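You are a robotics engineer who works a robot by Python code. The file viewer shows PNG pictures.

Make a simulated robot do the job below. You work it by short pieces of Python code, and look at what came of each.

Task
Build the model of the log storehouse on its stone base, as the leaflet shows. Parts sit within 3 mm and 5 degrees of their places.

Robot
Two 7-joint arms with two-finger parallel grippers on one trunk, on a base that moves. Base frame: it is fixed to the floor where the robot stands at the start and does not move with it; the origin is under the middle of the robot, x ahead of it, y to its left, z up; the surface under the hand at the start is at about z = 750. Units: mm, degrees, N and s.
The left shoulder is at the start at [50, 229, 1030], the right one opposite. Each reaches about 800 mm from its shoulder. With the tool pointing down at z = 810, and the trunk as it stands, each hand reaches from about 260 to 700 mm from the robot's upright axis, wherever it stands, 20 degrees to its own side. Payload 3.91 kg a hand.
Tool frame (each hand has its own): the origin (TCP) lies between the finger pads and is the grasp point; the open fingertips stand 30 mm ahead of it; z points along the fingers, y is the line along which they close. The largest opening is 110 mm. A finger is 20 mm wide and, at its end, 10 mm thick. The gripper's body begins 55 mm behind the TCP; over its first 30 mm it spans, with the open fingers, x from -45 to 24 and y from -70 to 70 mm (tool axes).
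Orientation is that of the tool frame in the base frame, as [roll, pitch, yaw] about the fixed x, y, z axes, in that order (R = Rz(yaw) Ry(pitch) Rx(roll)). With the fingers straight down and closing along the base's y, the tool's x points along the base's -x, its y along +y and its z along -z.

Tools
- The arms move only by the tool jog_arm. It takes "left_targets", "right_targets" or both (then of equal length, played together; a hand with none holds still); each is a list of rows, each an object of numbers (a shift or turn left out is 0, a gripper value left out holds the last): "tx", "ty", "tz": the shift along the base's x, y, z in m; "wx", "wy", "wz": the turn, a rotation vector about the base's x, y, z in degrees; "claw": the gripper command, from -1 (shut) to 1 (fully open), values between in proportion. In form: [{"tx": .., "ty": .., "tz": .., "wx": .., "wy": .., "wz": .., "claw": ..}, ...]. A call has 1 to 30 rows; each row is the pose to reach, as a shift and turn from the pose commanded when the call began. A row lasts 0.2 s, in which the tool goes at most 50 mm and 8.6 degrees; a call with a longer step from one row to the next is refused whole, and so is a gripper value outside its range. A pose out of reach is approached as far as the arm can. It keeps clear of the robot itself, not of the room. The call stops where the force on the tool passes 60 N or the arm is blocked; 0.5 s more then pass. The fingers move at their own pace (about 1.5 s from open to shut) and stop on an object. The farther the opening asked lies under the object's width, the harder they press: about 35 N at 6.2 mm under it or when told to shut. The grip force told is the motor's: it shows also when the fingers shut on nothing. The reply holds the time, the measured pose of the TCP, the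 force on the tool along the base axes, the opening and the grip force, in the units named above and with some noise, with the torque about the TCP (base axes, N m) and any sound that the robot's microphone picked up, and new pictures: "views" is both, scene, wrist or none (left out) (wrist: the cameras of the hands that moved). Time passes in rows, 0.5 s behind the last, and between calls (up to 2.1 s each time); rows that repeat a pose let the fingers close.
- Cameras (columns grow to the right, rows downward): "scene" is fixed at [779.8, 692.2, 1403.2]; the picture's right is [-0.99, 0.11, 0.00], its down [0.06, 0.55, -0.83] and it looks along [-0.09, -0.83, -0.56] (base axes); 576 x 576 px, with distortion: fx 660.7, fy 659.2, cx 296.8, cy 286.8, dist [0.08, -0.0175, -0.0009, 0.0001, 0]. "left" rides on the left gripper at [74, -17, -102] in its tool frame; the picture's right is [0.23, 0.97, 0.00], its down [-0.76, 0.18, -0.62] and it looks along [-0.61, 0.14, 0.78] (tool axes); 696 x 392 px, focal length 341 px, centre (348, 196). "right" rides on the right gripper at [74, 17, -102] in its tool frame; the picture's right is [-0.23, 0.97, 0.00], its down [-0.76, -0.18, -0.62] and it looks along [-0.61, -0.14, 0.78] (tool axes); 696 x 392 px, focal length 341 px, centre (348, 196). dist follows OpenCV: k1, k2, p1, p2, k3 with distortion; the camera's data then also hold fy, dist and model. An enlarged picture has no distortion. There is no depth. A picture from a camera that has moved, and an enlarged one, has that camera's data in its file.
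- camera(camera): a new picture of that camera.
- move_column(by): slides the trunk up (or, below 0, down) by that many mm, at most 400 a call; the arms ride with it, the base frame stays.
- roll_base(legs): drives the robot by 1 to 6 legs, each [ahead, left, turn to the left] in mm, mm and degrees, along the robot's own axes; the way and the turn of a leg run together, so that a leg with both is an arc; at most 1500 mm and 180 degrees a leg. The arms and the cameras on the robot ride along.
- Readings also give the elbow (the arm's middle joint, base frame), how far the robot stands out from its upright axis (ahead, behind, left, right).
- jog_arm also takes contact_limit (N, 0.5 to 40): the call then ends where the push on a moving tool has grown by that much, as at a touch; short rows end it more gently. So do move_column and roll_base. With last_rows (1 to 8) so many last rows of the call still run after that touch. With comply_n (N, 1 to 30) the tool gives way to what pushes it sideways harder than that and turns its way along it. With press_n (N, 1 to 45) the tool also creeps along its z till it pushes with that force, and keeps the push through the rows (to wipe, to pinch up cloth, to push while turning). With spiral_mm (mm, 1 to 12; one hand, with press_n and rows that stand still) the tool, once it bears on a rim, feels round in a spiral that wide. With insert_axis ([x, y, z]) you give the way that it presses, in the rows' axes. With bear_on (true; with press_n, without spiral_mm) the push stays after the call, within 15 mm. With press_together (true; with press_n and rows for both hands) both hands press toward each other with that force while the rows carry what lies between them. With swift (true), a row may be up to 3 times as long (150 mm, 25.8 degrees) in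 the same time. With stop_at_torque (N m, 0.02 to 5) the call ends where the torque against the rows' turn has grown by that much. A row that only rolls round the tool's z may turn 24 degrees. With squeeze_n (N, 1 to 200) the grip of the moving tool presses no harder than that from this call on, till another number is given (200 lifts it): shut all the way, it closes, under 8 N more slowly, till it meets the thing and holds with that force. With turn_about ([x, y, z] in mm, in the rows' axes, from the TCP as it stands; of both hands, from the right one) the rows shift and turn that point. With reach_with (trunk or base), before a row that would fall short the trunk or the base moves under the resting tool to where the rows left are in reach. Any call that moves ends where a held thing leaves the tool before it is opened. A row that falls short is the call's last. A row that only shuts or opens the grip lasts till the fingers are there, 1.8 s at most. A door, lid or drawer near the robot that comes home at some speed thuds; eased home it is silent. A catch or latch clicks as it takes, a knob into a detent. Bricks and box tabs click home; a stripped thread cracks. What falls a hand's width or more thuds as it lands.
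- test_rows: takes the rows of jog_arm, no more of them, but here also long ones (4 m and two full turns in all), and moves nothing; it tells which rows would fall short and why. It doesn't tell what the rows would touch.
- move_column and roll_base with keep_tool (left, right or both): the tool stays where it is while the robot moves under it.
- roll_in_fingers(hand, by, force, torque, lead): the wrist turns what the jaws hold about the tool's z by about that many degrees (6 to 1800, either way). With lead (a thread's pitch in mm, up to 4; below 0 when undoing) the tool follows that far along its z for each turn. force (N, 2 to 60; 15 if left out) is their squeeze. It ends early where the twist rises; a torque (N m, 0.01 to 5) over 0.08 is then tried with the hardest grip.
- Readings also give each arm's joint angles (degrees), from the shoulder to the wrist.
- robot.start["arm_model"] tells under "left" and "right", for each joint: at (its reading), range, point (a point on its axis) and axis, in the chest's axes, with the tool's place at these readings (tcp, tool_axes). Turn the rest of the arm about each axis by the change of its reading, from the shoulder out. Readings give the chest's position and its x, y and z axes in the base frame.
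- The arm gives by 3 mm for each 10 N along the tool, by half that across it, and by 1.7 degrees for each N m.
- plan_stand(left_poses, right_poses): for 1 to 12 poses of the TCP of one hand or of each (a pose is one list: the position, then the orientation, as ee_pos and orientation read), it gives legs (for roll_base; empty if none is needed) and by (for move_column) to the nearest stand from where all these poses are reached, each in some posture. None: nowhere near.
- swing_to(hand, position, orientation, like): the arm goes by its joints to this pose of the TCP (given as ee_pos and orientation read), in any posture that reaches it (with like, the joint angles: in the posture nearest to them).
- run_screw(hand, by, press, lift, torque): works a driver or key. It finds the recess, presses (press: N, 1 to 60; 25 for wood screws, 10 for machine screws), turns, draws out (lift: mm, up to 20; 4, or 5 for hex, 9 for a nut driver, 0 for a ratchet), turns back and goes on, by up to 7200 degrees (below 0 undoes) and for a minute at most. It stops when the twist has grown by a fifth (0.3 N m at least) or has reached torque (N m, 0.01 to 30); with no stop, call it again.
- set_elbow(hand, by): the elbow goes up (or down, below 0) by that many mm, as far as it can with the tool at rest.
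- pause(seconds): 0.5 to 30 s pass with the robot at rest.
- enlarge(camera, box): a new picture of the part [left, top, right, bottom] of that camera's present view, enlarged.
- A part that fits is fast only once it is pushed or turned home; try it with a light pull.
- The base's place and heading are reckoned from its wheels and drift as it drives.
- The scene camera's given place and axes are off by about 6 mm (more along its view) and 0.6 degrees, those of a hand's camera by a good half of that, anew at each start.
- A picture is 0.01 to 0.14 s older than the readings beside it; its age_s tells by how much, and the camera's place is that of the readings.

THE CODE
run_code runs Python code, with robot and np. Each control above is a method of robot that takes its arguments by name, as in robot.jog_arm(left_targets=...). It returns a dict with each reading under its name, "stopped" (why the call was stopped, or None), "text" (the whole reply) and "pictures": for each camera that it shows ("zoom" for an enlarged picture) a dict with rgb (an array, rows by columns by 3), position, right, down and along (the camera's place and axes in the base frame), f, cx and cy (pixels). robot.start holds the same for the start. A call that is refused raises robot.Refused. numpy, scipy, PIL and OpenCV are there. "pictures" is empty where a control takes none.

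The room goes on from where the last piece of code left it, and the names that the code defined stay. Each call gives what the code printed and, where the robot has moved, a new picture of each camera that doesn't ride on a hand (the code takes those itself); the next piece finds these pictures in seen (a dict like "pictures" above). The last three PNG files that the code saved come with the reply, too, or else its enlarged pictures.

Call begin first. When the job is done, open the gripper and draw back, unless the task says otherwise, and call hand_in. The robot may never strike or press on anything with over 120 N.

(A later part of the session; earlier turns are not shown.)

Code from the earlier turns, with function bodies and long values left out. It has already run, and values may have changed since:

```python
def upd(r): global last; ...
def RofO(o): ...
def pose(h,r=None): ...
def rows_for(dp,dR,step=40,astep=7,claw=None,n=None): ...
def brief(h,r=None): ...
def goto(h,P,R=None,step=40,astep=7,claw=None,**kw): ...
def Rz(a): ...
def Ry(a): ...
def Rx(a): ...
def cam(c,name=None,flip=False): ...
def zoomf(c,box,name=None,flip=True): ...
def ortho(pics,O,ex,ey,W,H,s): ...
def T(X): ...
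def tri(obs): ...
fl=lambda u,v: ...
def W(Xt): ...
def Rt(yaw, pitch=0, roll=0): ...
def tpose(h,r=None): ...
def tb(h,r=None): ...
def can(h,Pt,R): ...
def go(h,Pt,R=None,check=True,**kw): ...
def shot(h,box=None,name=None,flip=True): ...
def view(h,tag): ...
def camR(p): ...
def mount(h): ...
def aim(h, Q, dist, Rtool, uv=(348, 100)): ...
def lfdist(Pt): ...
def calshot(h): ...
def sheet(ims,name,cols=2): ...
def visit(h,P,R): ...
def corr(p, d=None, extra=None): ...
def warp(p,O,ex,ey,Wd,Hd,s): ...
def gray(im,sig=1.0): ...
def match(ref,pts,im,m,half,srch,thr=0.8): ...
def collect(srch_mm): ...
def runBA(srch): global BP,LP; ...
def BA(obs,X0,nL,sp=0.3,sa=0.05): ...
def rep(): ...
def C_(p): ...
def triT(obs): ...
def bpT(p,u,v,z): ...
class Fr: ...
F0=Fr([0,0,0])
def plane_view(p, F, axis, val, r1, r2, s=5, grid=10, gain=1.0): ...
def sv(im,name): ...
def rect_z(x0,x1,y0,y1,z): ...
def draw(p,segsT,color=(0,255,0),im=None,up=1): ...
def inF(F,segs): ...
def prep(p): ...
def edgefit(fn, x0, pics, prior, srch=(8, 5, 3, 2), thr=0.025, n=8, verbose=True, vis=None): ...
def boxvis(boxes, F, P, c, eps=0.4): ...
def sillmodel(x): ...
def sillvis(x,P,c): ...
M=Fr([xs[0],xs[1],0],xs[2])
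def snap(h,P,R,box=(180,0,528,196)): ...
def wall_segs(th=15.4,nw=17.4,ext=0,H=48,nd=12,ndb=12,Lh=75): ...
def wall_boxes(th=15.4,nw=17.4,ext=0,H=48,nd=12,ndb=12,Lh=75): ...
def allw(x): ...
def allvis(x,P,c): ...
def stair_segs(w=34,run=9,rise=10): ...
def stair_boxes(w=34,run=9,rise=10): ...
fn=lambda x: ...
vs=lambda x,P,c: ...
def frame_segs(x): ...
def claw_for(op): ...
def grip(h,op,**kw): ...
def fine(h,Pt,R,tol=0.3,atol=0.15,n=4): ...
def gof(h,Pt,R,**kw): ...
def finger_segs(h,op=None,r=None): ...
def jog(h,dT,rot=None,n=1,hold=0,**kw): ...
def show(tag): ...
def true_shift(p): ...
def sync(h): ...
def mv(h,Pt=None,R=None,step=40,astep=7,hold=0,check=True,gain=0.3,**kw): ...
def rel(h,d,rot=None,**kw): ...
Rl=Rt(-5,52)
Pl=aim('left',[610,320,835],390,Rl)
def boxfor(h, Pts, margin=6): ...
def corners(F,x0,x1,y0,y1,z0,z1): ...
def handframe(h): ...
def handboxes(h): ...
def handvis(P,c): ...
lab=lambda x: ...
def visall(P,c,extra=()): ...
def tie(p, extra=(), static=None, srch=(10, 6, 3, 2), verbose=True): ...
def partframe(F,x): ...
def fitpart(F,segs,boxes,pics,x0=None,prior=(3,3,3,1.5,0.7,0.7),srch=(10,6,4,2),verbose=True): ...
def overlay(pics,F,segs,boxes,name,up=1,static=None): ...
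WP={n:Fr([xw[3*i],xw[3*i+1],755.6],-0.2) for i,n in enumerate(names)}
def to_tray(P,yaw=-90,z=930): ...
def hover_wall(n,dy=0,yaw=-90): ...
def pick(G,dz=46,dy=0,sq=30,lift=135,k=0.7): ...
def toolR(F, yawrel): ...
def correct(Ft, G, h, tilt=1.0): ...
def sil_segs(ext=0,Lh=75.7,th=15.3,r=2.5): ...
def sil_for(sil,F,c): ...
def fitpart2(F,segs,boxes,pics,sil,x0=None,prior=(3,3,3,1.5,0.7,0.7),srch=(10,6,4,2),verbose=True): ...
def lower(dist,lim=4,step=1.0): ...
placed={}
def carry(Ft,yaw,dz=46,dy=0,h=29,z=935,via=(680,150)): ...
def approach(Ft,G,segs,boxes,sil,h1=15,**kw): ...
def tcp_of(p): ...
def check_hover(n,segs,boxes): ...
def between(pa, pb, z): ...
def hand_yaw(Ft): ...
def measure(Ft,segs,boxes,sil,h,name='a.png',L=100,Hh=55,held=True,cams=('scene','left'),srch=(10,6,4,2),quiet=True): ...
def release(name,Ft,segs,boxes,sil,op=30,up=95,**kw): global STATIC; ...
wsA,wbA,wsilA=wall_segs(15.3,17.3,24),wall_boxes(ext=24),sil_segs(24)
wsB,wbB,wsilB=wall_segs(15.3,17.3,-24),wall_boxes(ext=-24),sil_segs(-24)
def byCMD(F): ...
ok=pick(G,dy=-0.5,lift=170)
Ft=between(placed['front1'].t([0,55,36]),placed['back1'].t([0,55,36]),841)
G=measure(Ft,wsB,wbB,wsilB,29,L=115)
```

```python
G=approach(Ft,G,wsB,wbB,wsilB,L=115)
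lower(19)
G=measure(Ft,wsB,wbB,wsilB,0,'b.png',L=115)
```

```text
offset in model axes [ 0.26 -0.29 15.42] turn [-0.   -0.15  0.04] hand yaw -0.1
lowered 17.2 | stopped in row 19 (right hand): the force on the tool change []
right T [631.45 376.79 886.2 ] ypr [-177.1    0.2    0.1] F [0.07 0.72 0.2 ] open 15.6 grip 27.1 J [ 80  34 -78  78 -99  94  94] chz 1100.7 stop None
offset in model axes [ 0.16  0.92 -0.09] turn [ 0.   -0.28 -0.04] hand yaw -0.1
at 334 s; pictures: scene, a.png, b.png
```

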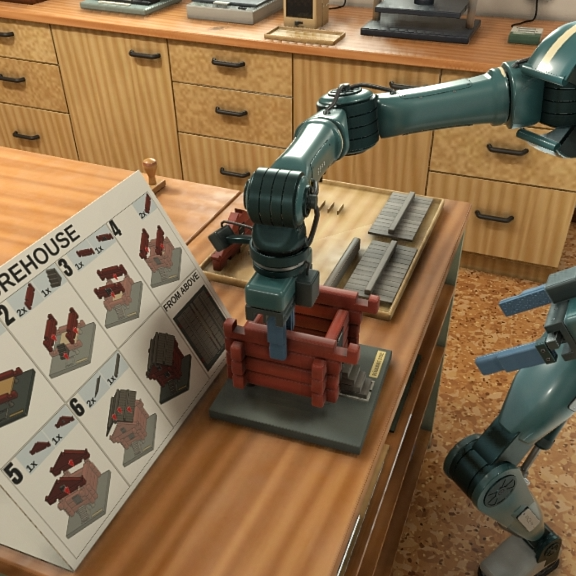

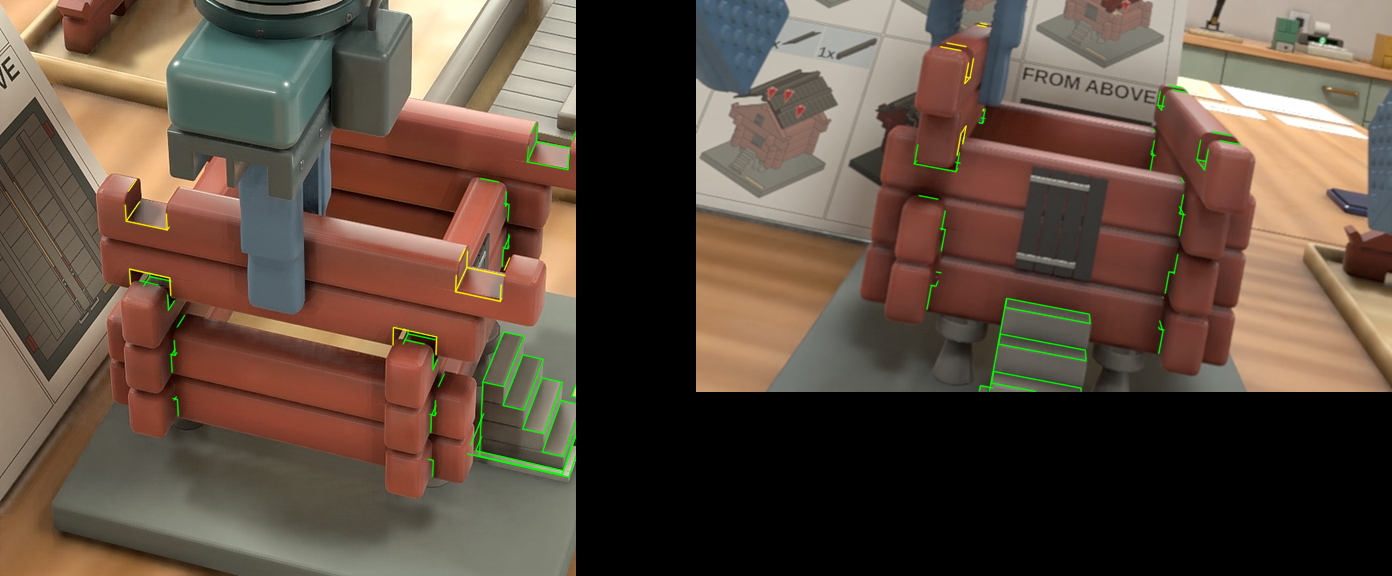

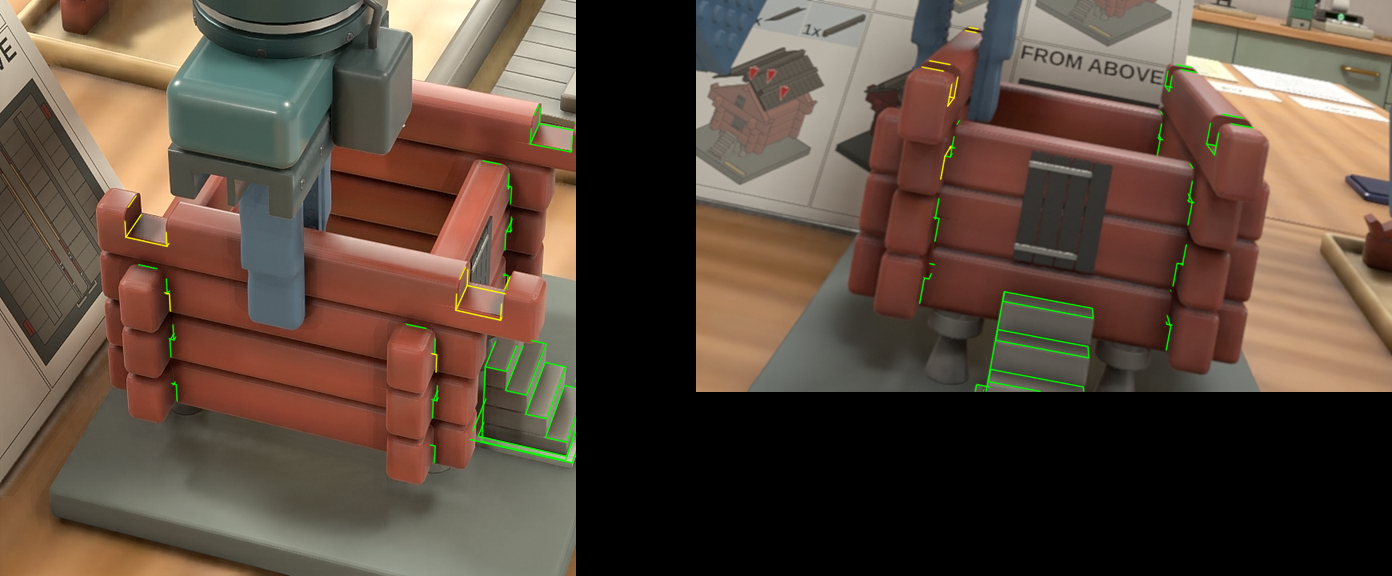

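```python
G=release('side_L2',Ft,wsB,wbB,wsilB,L=115)
mv('right',[680,150,985],Rt(-120)); mv('right',[720,30,960],Rt(-40)); grip('right',110)
def snap(h,P,R,box=(180,0,528,196)):
    mv(h,P,R); upd(robot.pause(seconds=0.5)); shot(h,None); b=shot(h,box); print(b['id'],end=' '); tb(h); return b['id']
gi=[]
R=Rt(5,30); gi.append(snap('right',aim('right',[865,12,795],290,R),R))
R=Rt(-10,20); gi.append(snap('right',aim('right',[865,-198,795],290,R),R))
sv(plane_view(gi[0],F0,'x',865,(745,845),(-95,115),s=6,gain=1.6),'a.png')
sv(plane_view(gi[1],F0,'x',864.5,(745,845),(-305,-95),s=6,gain=1.6),'c.png')
```

```text
right T [631.09 376.83 885.5 ] ypr [-177.2    0.2    0.1] F [ 0.01 -0.67  0.5 ] open 30.6 grip 0.1 J [ 80  34 -78  78 -99  94  94] chz 1100.7 stop None
offset in model axes [ 0.43 -0.17 -0.19] turn [ 0.02 -0.3   0.02] hand yaw 0.0
188 right T [750.74   9.88 921.3 ] ypr [ 4.8 29.9 -0. ] F [0.74 0.73 0.3 ] open 109.7 grip 0.1 J [  68  109  -75  130 -118   73 -102] chz 1097.6 stop None
190 right T [ 779.02 -174.97  939.7 ] ypr [-10.   20.2   0.1] F [-0.09  0.18 -0.3 ] open 109.7 grip 0.1 J [  72  129  -80  113  -97   69 -128] chz 1098.2 stop None
at 349 s; pictures: scene, b.png, a.png, c.png
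```

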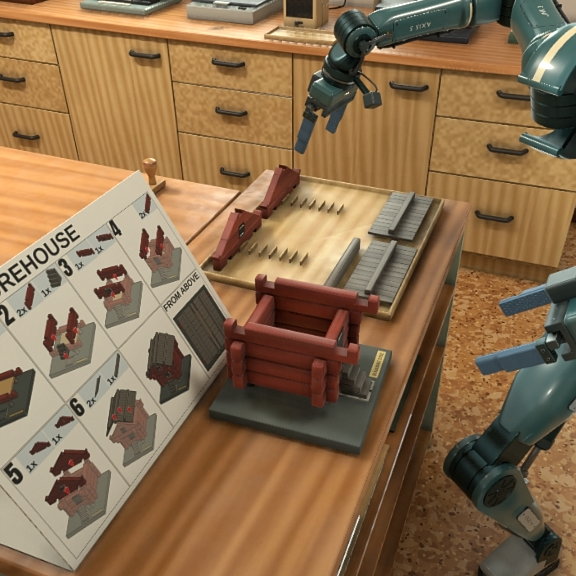

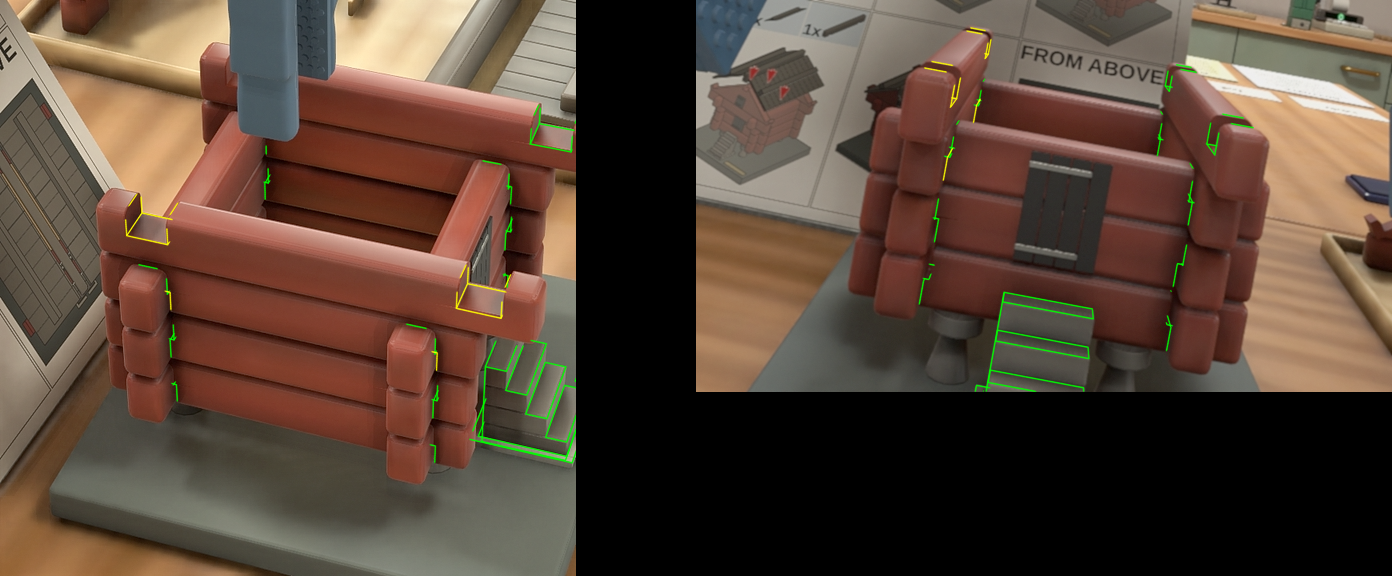

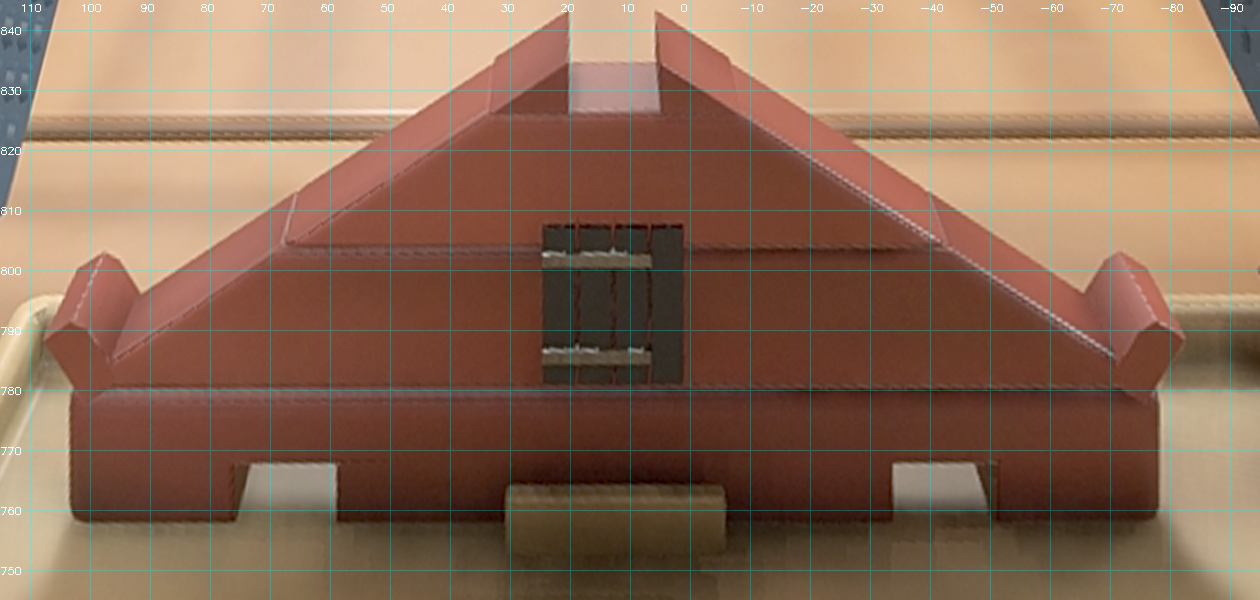

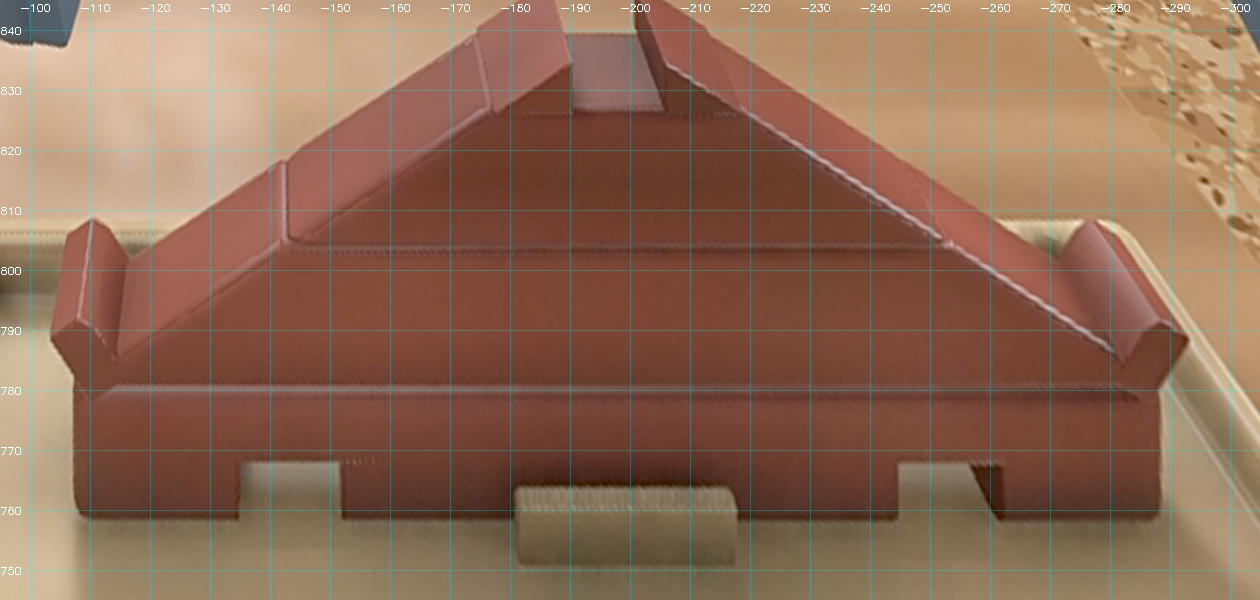

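```python
def gable_segs(th=15.3,nw=17.3,rw=15.0,rz=70.3,apex=83.3,ang=32.8,yl=83.7):
    s=[]; t=np.tan(np.radians(ang)); zz=lambda y: apex-t*abs(y)
    for sx in(-1,1):
        x=sx*th/2
        for y in(-55,55):
            s.append(([x,y-nw/2,12],[x,y+nw/2,12]))
            for e in(-1,1): s.append(([x,y+e*nw/2,3],[x,y+e*nw/2,12]))
        s.append(([x,-rw/2,rz],[x,rw/2,rz]))
        for e in(-1,1):
            s.append(([x,e*rw/2,rz],[x,e*rw/2,zz(rw/2)]))
            s.append(([x,e*rw/2,zz(rw/2)],[x,e*21,zz(21)])); s.append(([x,e*22,zz(22)],[x,e*53,zz(53)])); s.append(([x,e*56,zz(56)],[x,e*(yl-2),zz(yl-2)]))
    for e in(-1,1):
        s.append(([-th/2,e*rw/2,zz(rw/2)],[th/2,e*rw/2,zz(rw/2)])); s.append(([-th/2,e*rw/2,rz],[th/2,e*rw/2,rz])); s.append(([-th/2,e*yl,zz(yl)],[th/2,e*yl,zz(yl)]))
    return s
def gable_boxes(th=15.3,nw=17.3,rw=15.0,rz=70.3,apex=83.3,ang=32.8,yl=83.7):
    t=th/2; k=np.tan(np.radians(ang))
    b=[(-t,t,-90,90,12,25),(-t,t,-55+nw/2,55-nw/2,0,24),(-t,t,-90,-55-nw/2,0,24),(-t,t,55+nw/2,90,0,24),(-t,t,86,93,24,33),(-t,t,-93,-86,24,33)]
    for z in np.arange(28,rz+0.1,3.5): b.append((-t,t,-(apex-z)/k,(apex-z)/k,20,z))
    b+=[(-t,t,rw/2,rw/2+6,60,74),(-t,t,-rw/2-6,-rw/2,60,74)]
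    return b
def allg(x): return inF(Fr([x[0],x[1],755.6],x[2]),gable_segs(15.3,17.3,*x[6:]))+inF(Fr([x[3],x[4],755.6],x[5]),gable_segs(15.3,17.3,*x[6:]))
def gvis(x,P,c): 
    b=gable_boxes(15.3,17.3,*x[6:])
    return boxvis(b,Fr([x[0],x[1],755.6],x[2]),P,c)&boxvis(b,Fr([x[3],x[4],755.6],x[5]),P,c)
sc3=shot('scene',[205,150,325,285])
xg=edgefit(allg,[872.8,12,-.2,872,-198,-.2,15,70.3,83.3,32.8,83.7],[gi[0],gi[1],62,64,68,76,70,74,sc3['id']],[3]*11,vis=gvis,srch=(6,4,3))
gs,gb=gable_segs(15.3,17.3,*xg[6:]),gable_boxes(15.3,17.3,*xg[6:])
gsil=[(np.array([sx*(15.3/2-2.5),sy*(90.5-2.5)]),sx,sy,4,20,2.5) for sx in(-1,1) for sy in(-1,1)]
WP['gW']=Fr([xg[0],xg[1],755.6],-0.2); WP['gP']=Fr([xg[3],xg[4],755.6],-0.2)
sheet([draw(p,allg(xg))[::-1,::-1] for p in [gi[0],gi[1],62,64]],'a.png'); sv(draw(sc3,allg(xg),up=2),'b.png')
```

```text
fit [872.83, 12.48, -0.09, 872.2, -198.41, -0.45, 15.19, 70.76, 83.94, 33.34, 84.55] n 2021 med 0.89
at 349 s; pictures: a.png, b.png
```

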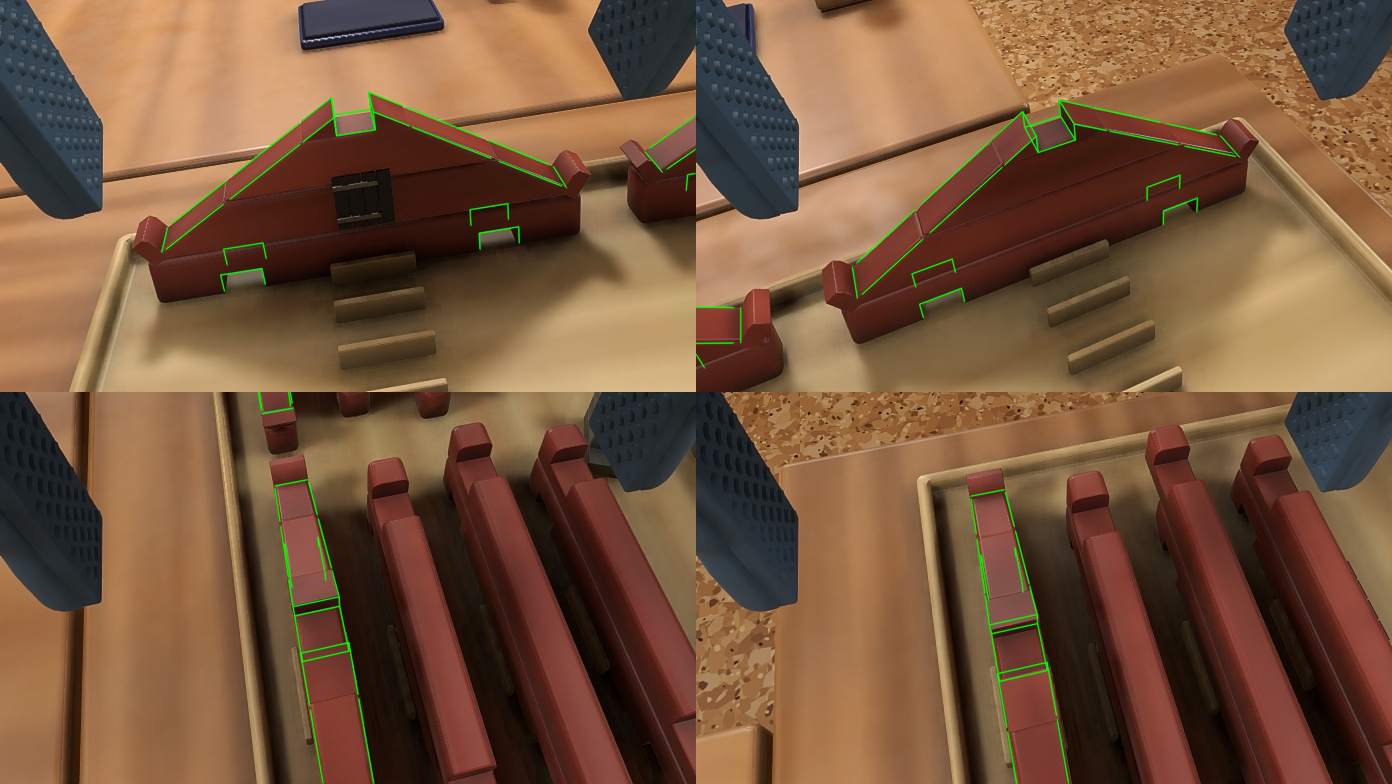

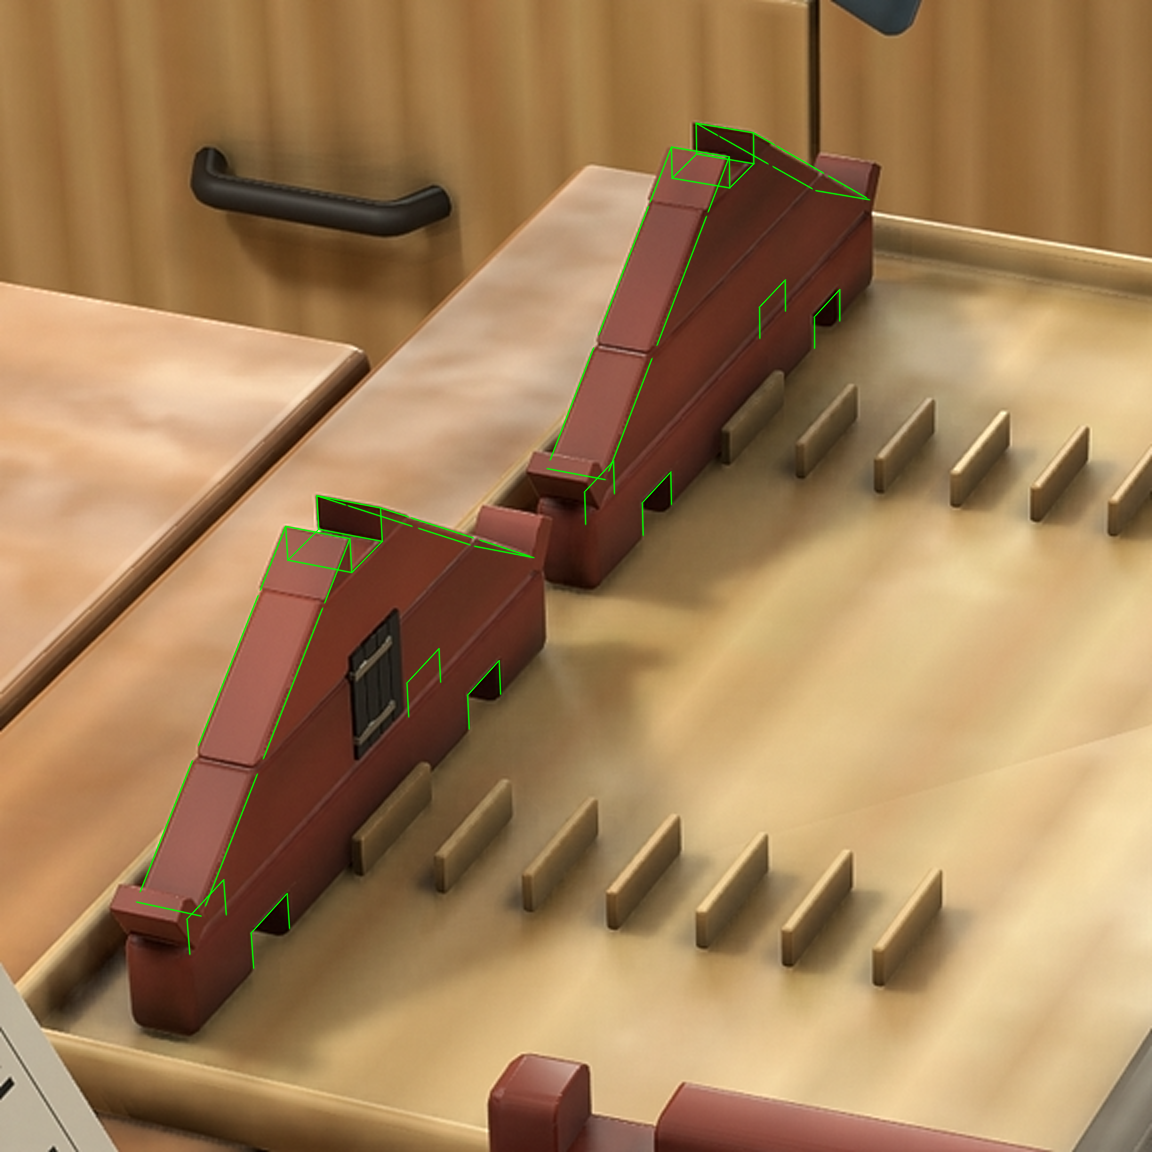

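```python
Rl=Rt(-5,55); Pl=aim('left',[610,320,875],410,Rl); print(Pl); mv('left',Pl,Rl); tb('left')
def hover_gable(n):
    F=WP[n]; Pg=F.t([0,0,60])
    to_tray(Pg,-90+F.a,z=950); grip('right',30)
    mv('right',Pg+[0,0,58],Rt(-90+F.a),step=25,hold=1); tb('right'); return Pg
Pg=hover_gable('gP'); G=check_hover('gP',gs,gb)
```

```text
[335.73 326.1  965.13]
Traceback (most recent call last):
  File "code68", line 1, in <module>
    Rl=Rt(-5,55); Pl=aim('left',[610,320,875],410,Rl); print(Pl); mv('left',Pl,Rl); tb('left')
                                                                  ~~^^^^^^^^^^^^^^
  File "code39", line 10, in mv
    if 'every row is in reach' not in t: raise RuntimeError(t)
                                         ^^^^^^^^^^^^^^^^^^^^^
RuntimeError: left hand would fall short: row 1 (row 1: joint 4 at its end (1 is at the shoulder); short by 7.0 mm and 1.0 degrees; the last pose is in reach with the trunk moved by 50.0 mm; with reach_with the robot looks for a place from which the rows are in reach)
at 349 s; pictures: scene
```

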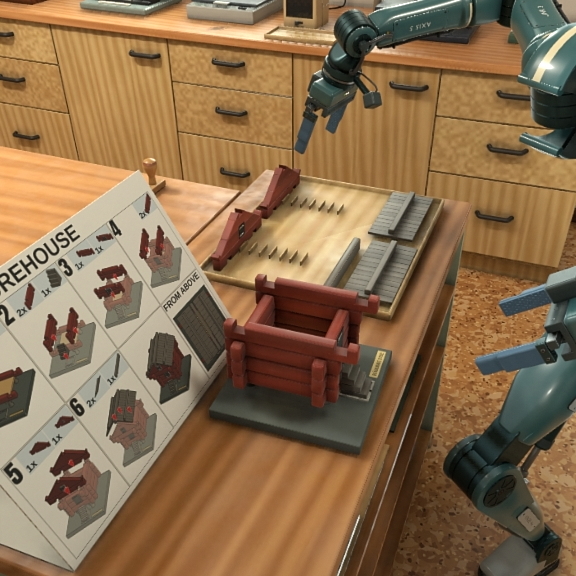

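```python
Rl=Rt(-7,54); Pl=aim('left',[610,320,875],385,Rl); print(Pl); mv('left',Pl,Rl); tb('left')
def hover_gable(n):
    F=WP[n]; Pg=F.t([0,0,60])
    to_tray(Pg,-90+F.a,z=950); grip('right',30)
    mv('right',Pg+[0,0,58],Rt(-90+F.a),step=25,hold=1); tb('right'); return Pg
Pg=hover_gable('gP'); G=check_hover('gP',gs,gb)
```

```text
[362.01 334.68 964.06]
left T [362.42 335.79 965.6 ] ypr [-7.3 53.9  0.3] F [-0.27 -0.14  0.4 ] open 110.2 grip 0.2 J [ 107   41 -112  138   40  -36   66] chz 1098.2 stop None
right T [ 870.91 -198.53  874.9 ] ypr [-90.1  -0.1  -0.1] F [-0.28  0.31  0.3 ] open 30.5 grip 0.1 J [ 62 104 -79  67 -77  78 -74] chz 1093.4 stop None
fit [-0.63, 0.53, 0.18, 0.2, -0.0, -0.0] n 168 med 0.52
part [ 871.57 -197.88  755.78] hand by picture [ 871.04 -198.95  873.68] cmd [ 871.81 -198.45  873.99]
at 357 s; pictures: scene, a.png
```

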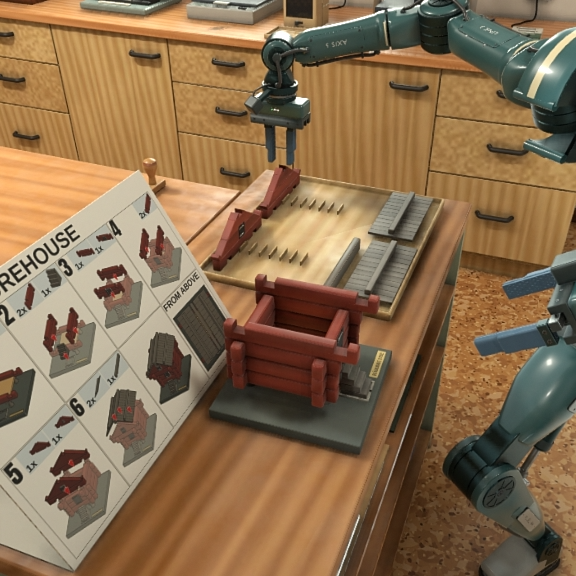

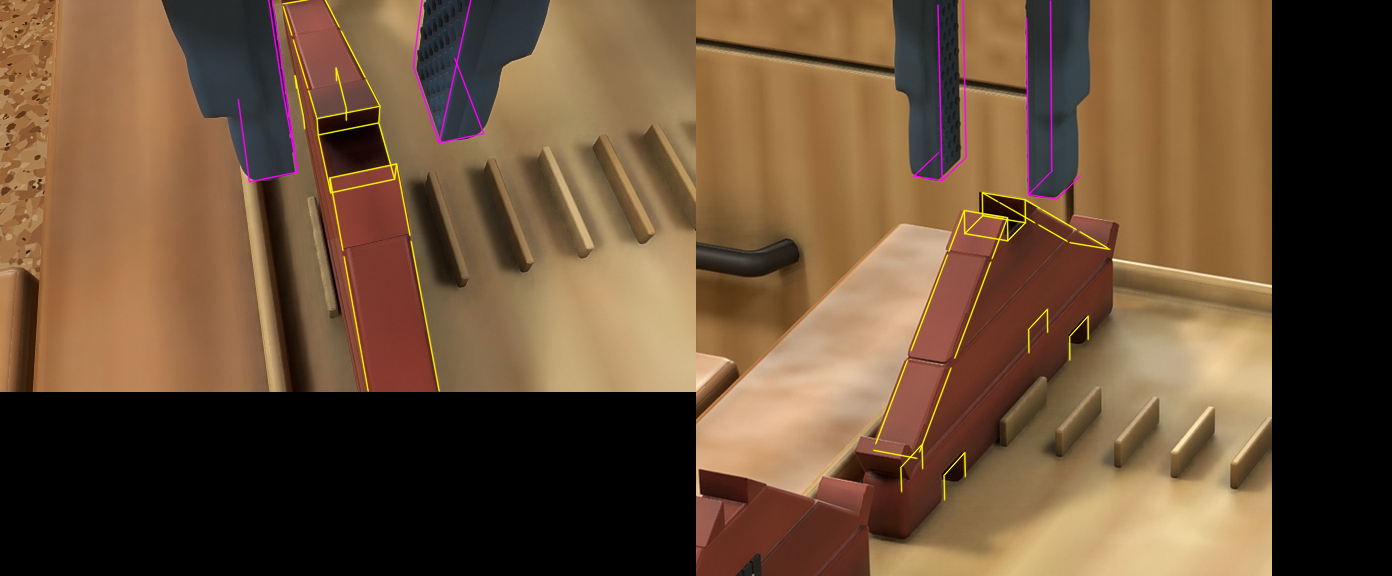

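```python
ok=pick(G,dz=60,dy=-0.3,lift=140); assert ok
Ft=between(placed['side_R2'].t([0,-55,36]),placed['side_L2'].t([0,55,36]),865); print(M.inv(Ft.o),Ft.a-M.a)
carry(Ft,M.a-90,dz=60,z=985,via=(720,50))
G=measure(Ft,gs,gb,gsil,29,L=110,Hh=85)
```

```text
right T [ 872.51 -198.14  816.3 ] ypr [-90.1  -0.1  -0.1] F [-0.42  1.02  0.  ] open 30.5 grip 0.1 J [ 59 100 -87  64 -72  68 -75] chz 1093.3 stop None
right T [ 872.43 -198.19  816.2 ] ypr [-90.1  -0.1  -0.1] F [-0.78  1.06 -0.3 ] open 15.6 grip 27.7 J [ 59 100 -87  64 -72  68 -75] chz 1093.3 stop None
right T [ 873.3  -197.05  832.1 ] ypr [-90.  -0.   0.] F [-0.53 -0.28 -0.8 ] open 15.6 grip 27.4 J [ 60 102 -85  65 -74  71 -75] chz 1093.4 stop None
right T [ 871.84 -197.93  955.6 ] ypr [-90.1  -0.1  -0.1] F [-0.42  1.02 -1.6 ] open 15.6 grip 27.5 J [ 61 105 -62  66 -83  93 -73] chz 1090.2 stop None
[ 55.17   0.03 865.  ] -0.21548450729106428
right T [688.04 325.   953.9 ] ypr [-87.    0.1   0. ] F [ 1.23  0.88 -0.9 ] open 15.6 grip 27.5 J [ 86  44 -76  80 -95 101  -4] chz 1099.5 stop None
offset in model axes [ 0.35 -0.74 28.61] turn [-0.14  0.01  0.13] hand yaw 0.15
at 370 s; pictures: scene, a.png
```

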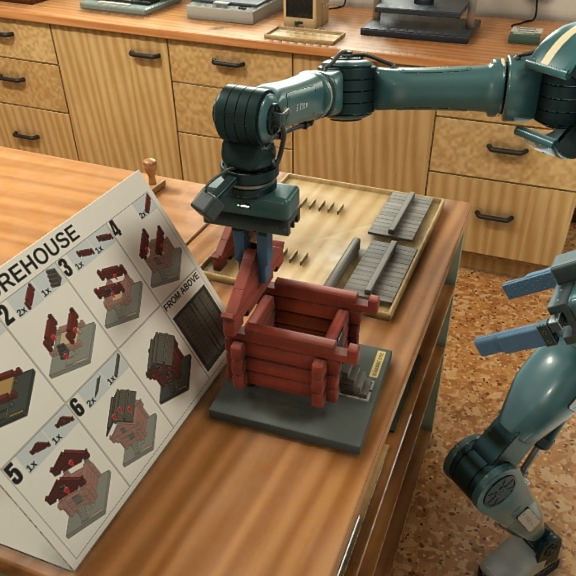

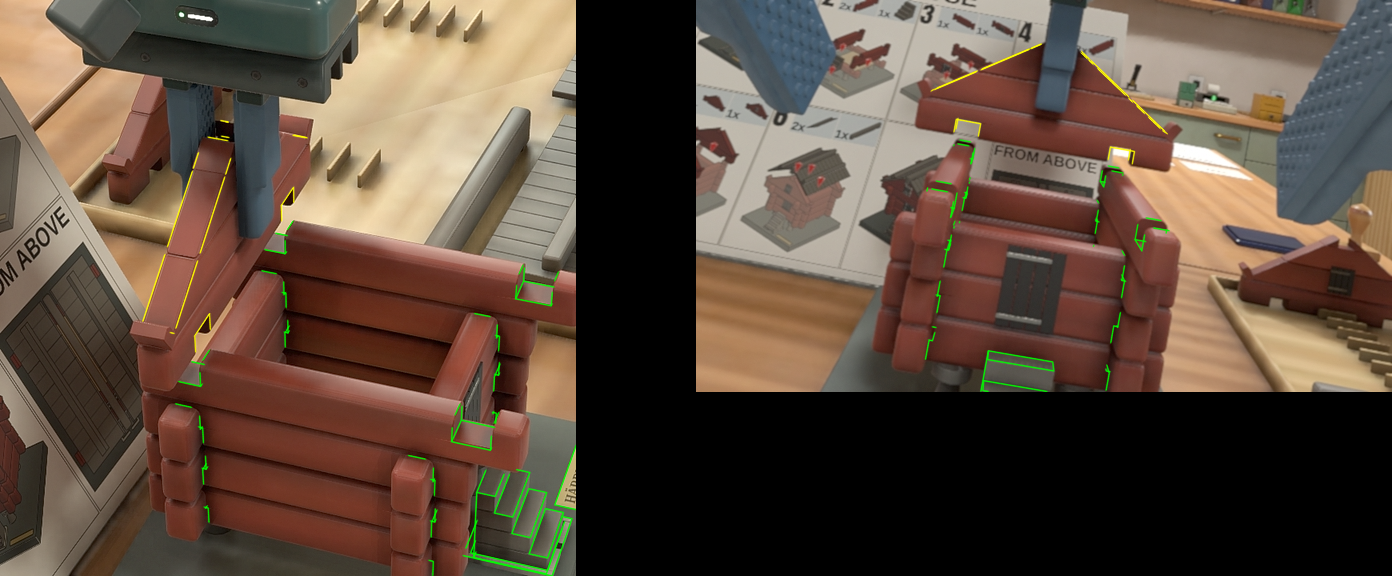

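```python
G=approach(Ft,G,gs,gb,gsil,L=110,Hh=85)
lower(19)
G=measure(Ft,gs,gb,gsil,0,'b.png',L=110,Hh=85)
```

```text
offset in model axes [ 0.22  0.58 14.72] turn [-0.07  0.01  0.05] hand yaw 0.09
offset in model axes [-0.55  0.49 14.55] turn [-0.12  0.01  0.01] hand yaw 0.06
offset in model axes [-0.3  -0.46 14.36] turn [-0.16  0.01  0.02] hand yaw 0.06
lowered 14.6 | stopped in row 19 (right hand): the force on the tool change []
right T [688.29 325.81 925.8 ] ypr [-87.  -0.   0.] F [ 0.14 -0.49  0.5 ] open 15.6 grip 27.9 J [ 83  44 -76  80 -96  98  -4] chz 1099.5 stop None
offset in model axes [-0.25  0.07 -0.56] turn [-0.11  0.01 -0.01] hand yaw 0.06
at 377 s; pictures: scene, a.png, b.png
```

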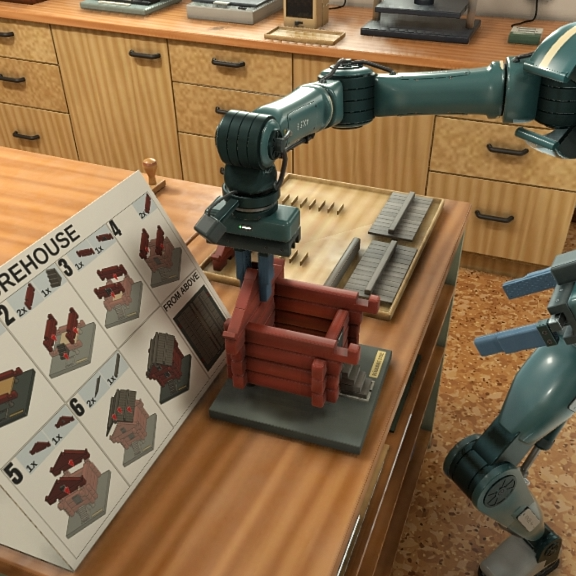

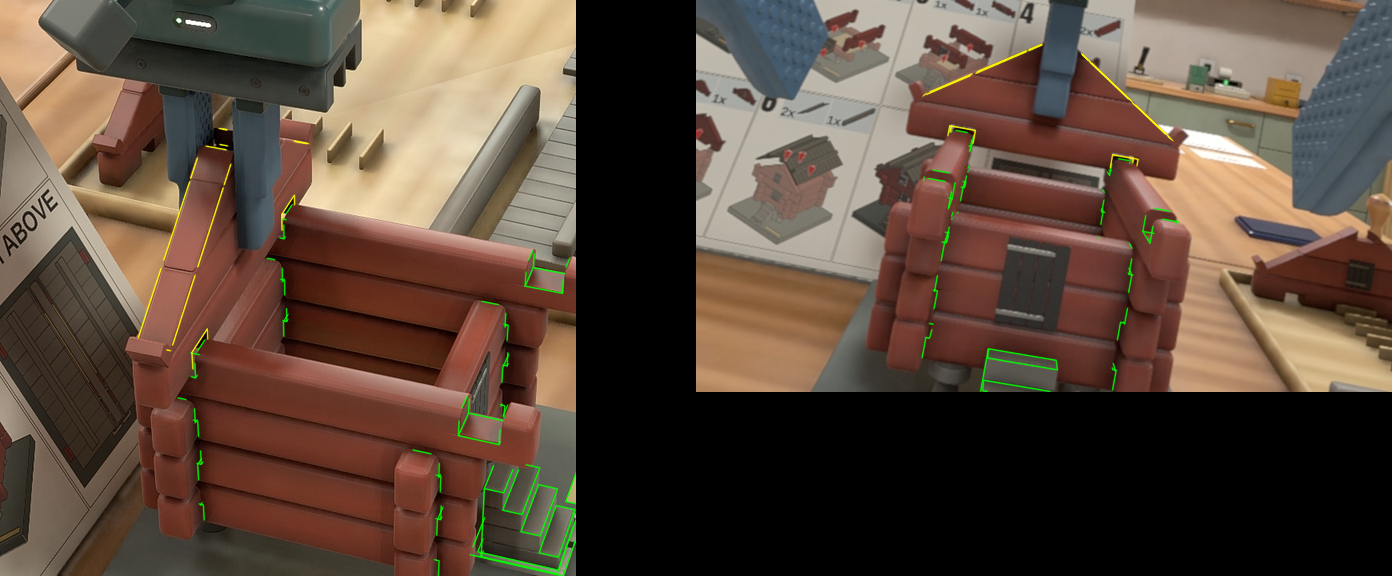

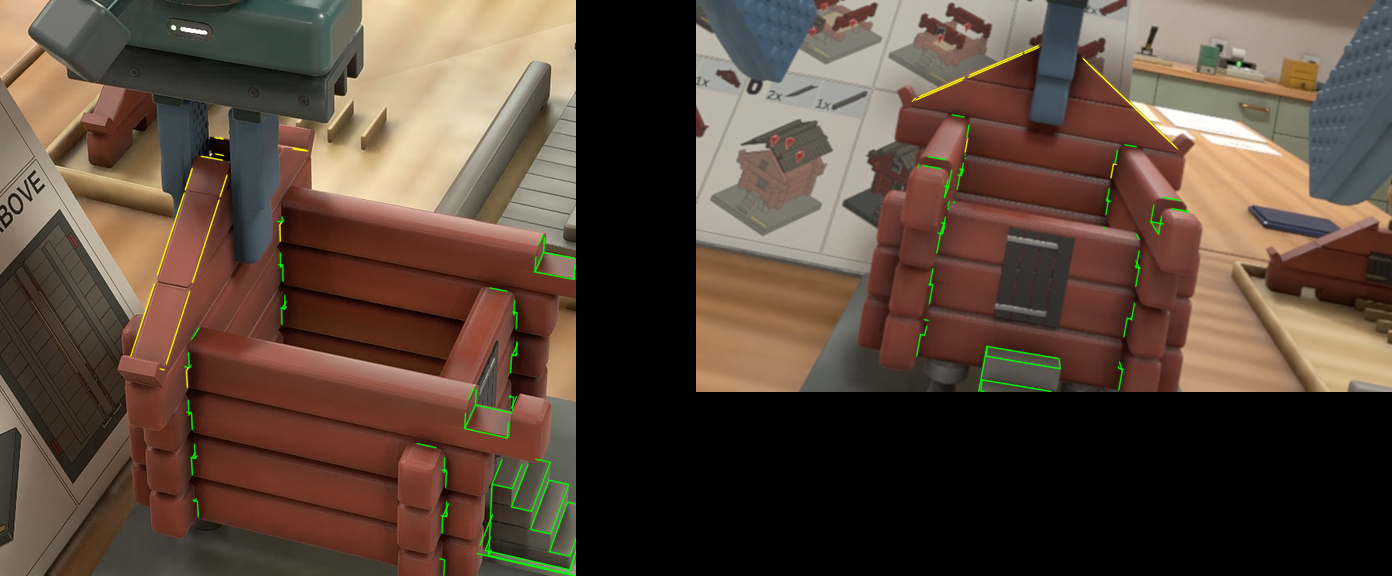

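```python
G=release('gable_back',Ft,gs,gb,gsil,up=72,L=110,Hh=85)
mv('right',[720,120,995],Rt(-90))
Pg=hover_gable('gW'); G=check_hover('gW',gs,gb)
```

```text
right T [689.07 324.98 923.8 ] ypr [-87.  -0.   0.] F [ 0.19 -0.58 -0.5 ] open 30.1 grip 0.1 J [ 83  44 -76  80 -96  98  -4] chz 1099.5 stop None
offset in model axes [-0.36  0.21 -0.19] turn [-0.26  0.02 -0.12] hand yaw 0.0
right T [873.96  12.67 873.7 ] ypr [-90.    0.2  -0.3] F [0.04 0.14 0.5 ] open 30.1 grip 0.0 J [ 71  83 -75  73 -91  86 -46] chz 1100.1 stop None
fit [-0.5, 0.51, 0.08, -0.05, 0.0, -0.0] n 149 med 0.58
part [872.34  12.99 755.68] hand by picture [873.68  12.78 872.46] cmd [873.17  12.54 873.63]
at 386 s; pictures: scene, b.png, a.png
```

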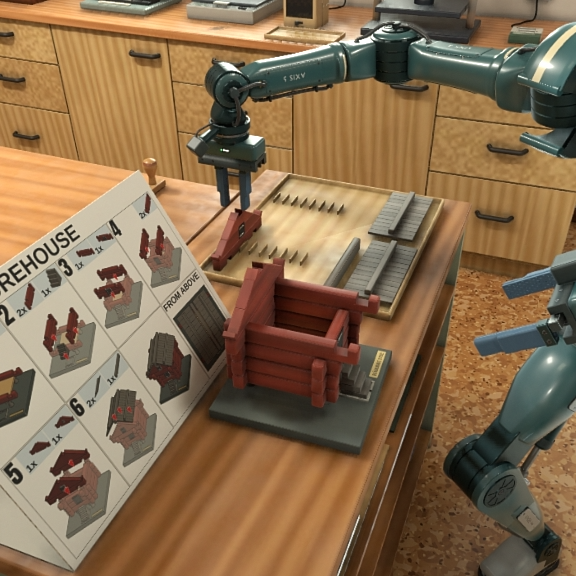

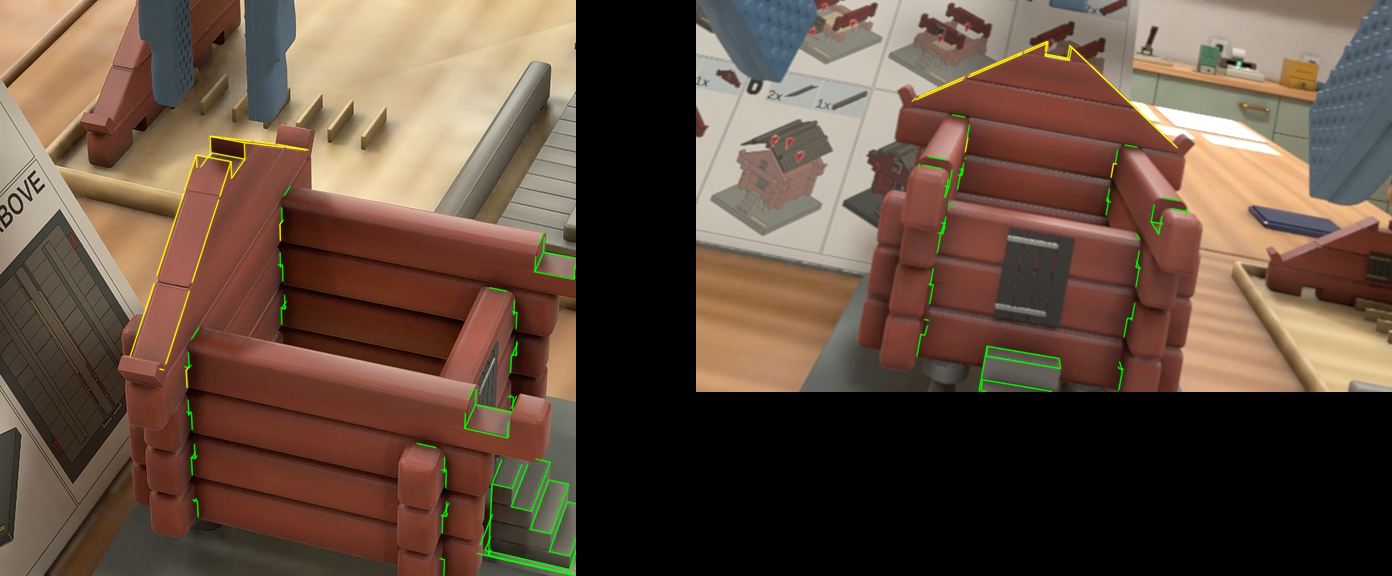

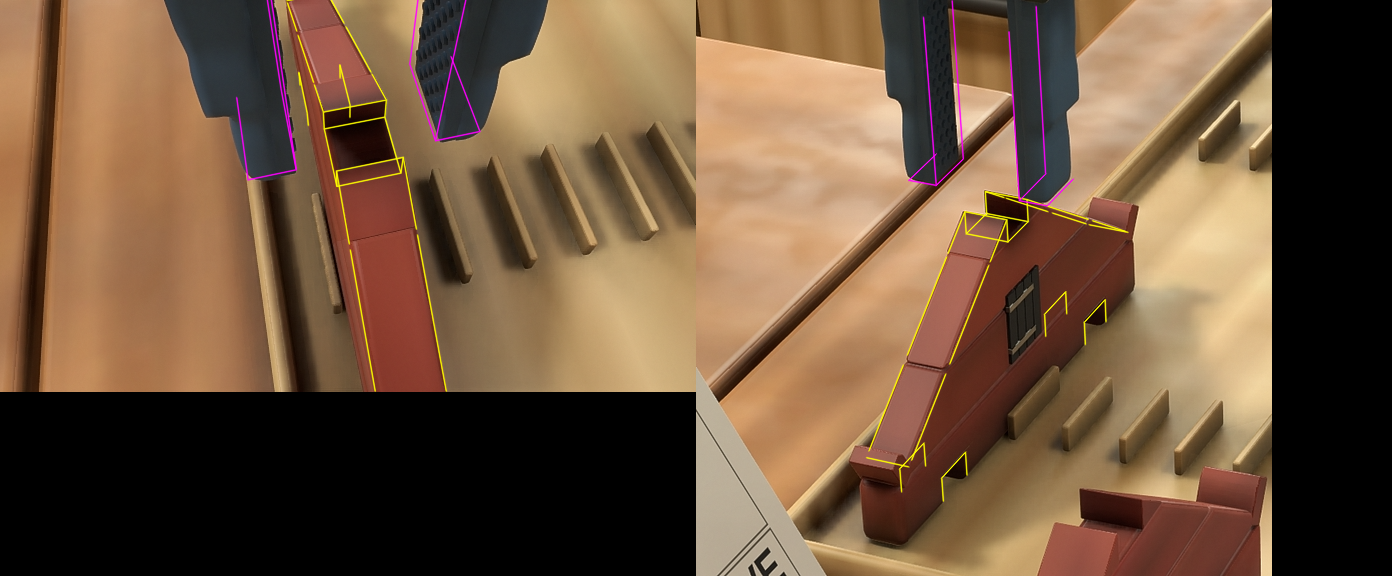

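```python
G.o[0]+=0.4
ok=pick(G,dz=60,dy=-0.3,lift=150); assert ok
Ft=between(placed['side_R2'].t([0,79,36]),placed['side_L2'].t([0,-79,36]),865); print(M.inv(Ft.o),Ft.a-M.a)
carry(Ft,M.a-90,dz=60,z=985,via=(630,90))
G=measure(Ft,gs,gb,gsil,29,L=110,Hh=85)
```

```text
right T [871.99  12.98 816.2 ] ypr [-90.    0.2  -0.3] F [-0.18 -0.09 -0.5 ] open 30.1 grip 0.1 J [ 66  81 -81  70 -89  76 -47] chz 1102.8 stop None
right T [871.94  13.07 816.1 ] ypr [-90.4   0.2  -0.3] F [-0.18  0.13  0.6 ] open 15.6 grip 28.4 J [ 66  81 -81  70 -89  76 -47] chz 1102.8 stop None
right T [872.13  12.72 831.5 ] ypr [-90.3   0.1  -0.3] F [ 0.16  0.76 -1.  ] open 15.6 grip 28.2 J [ 68  82 -80  71 -89  78 -46] chz 1102.8 stop None
right T [872.32  12.14 965.4 ] ypr [-90.4   0.2  -0.3] F [-0.54 -0.06 -1.6 ] open 15.6 grip 27.8 J [ 80  83 -69  72 -95 101 -46] chz 1102.8 stop None
[-78.82   0.26 865.  ] -0.2144179292459949
right T [555.77 318.35 955.1 ] ypr [-86.7   0.2  -0.1] F [ 0.13  0.41 -0.1 ] open 15.6 grip 28.3 J [ 82  41 -72 103 -93 104  22] chz 1104.1 stop None
offset in model axes [ 0.71 -0.72 28.95] turn [-0.01  0.01  0.28] hand yaw 0.3
at 400 s; pictures: scene, a.png
```

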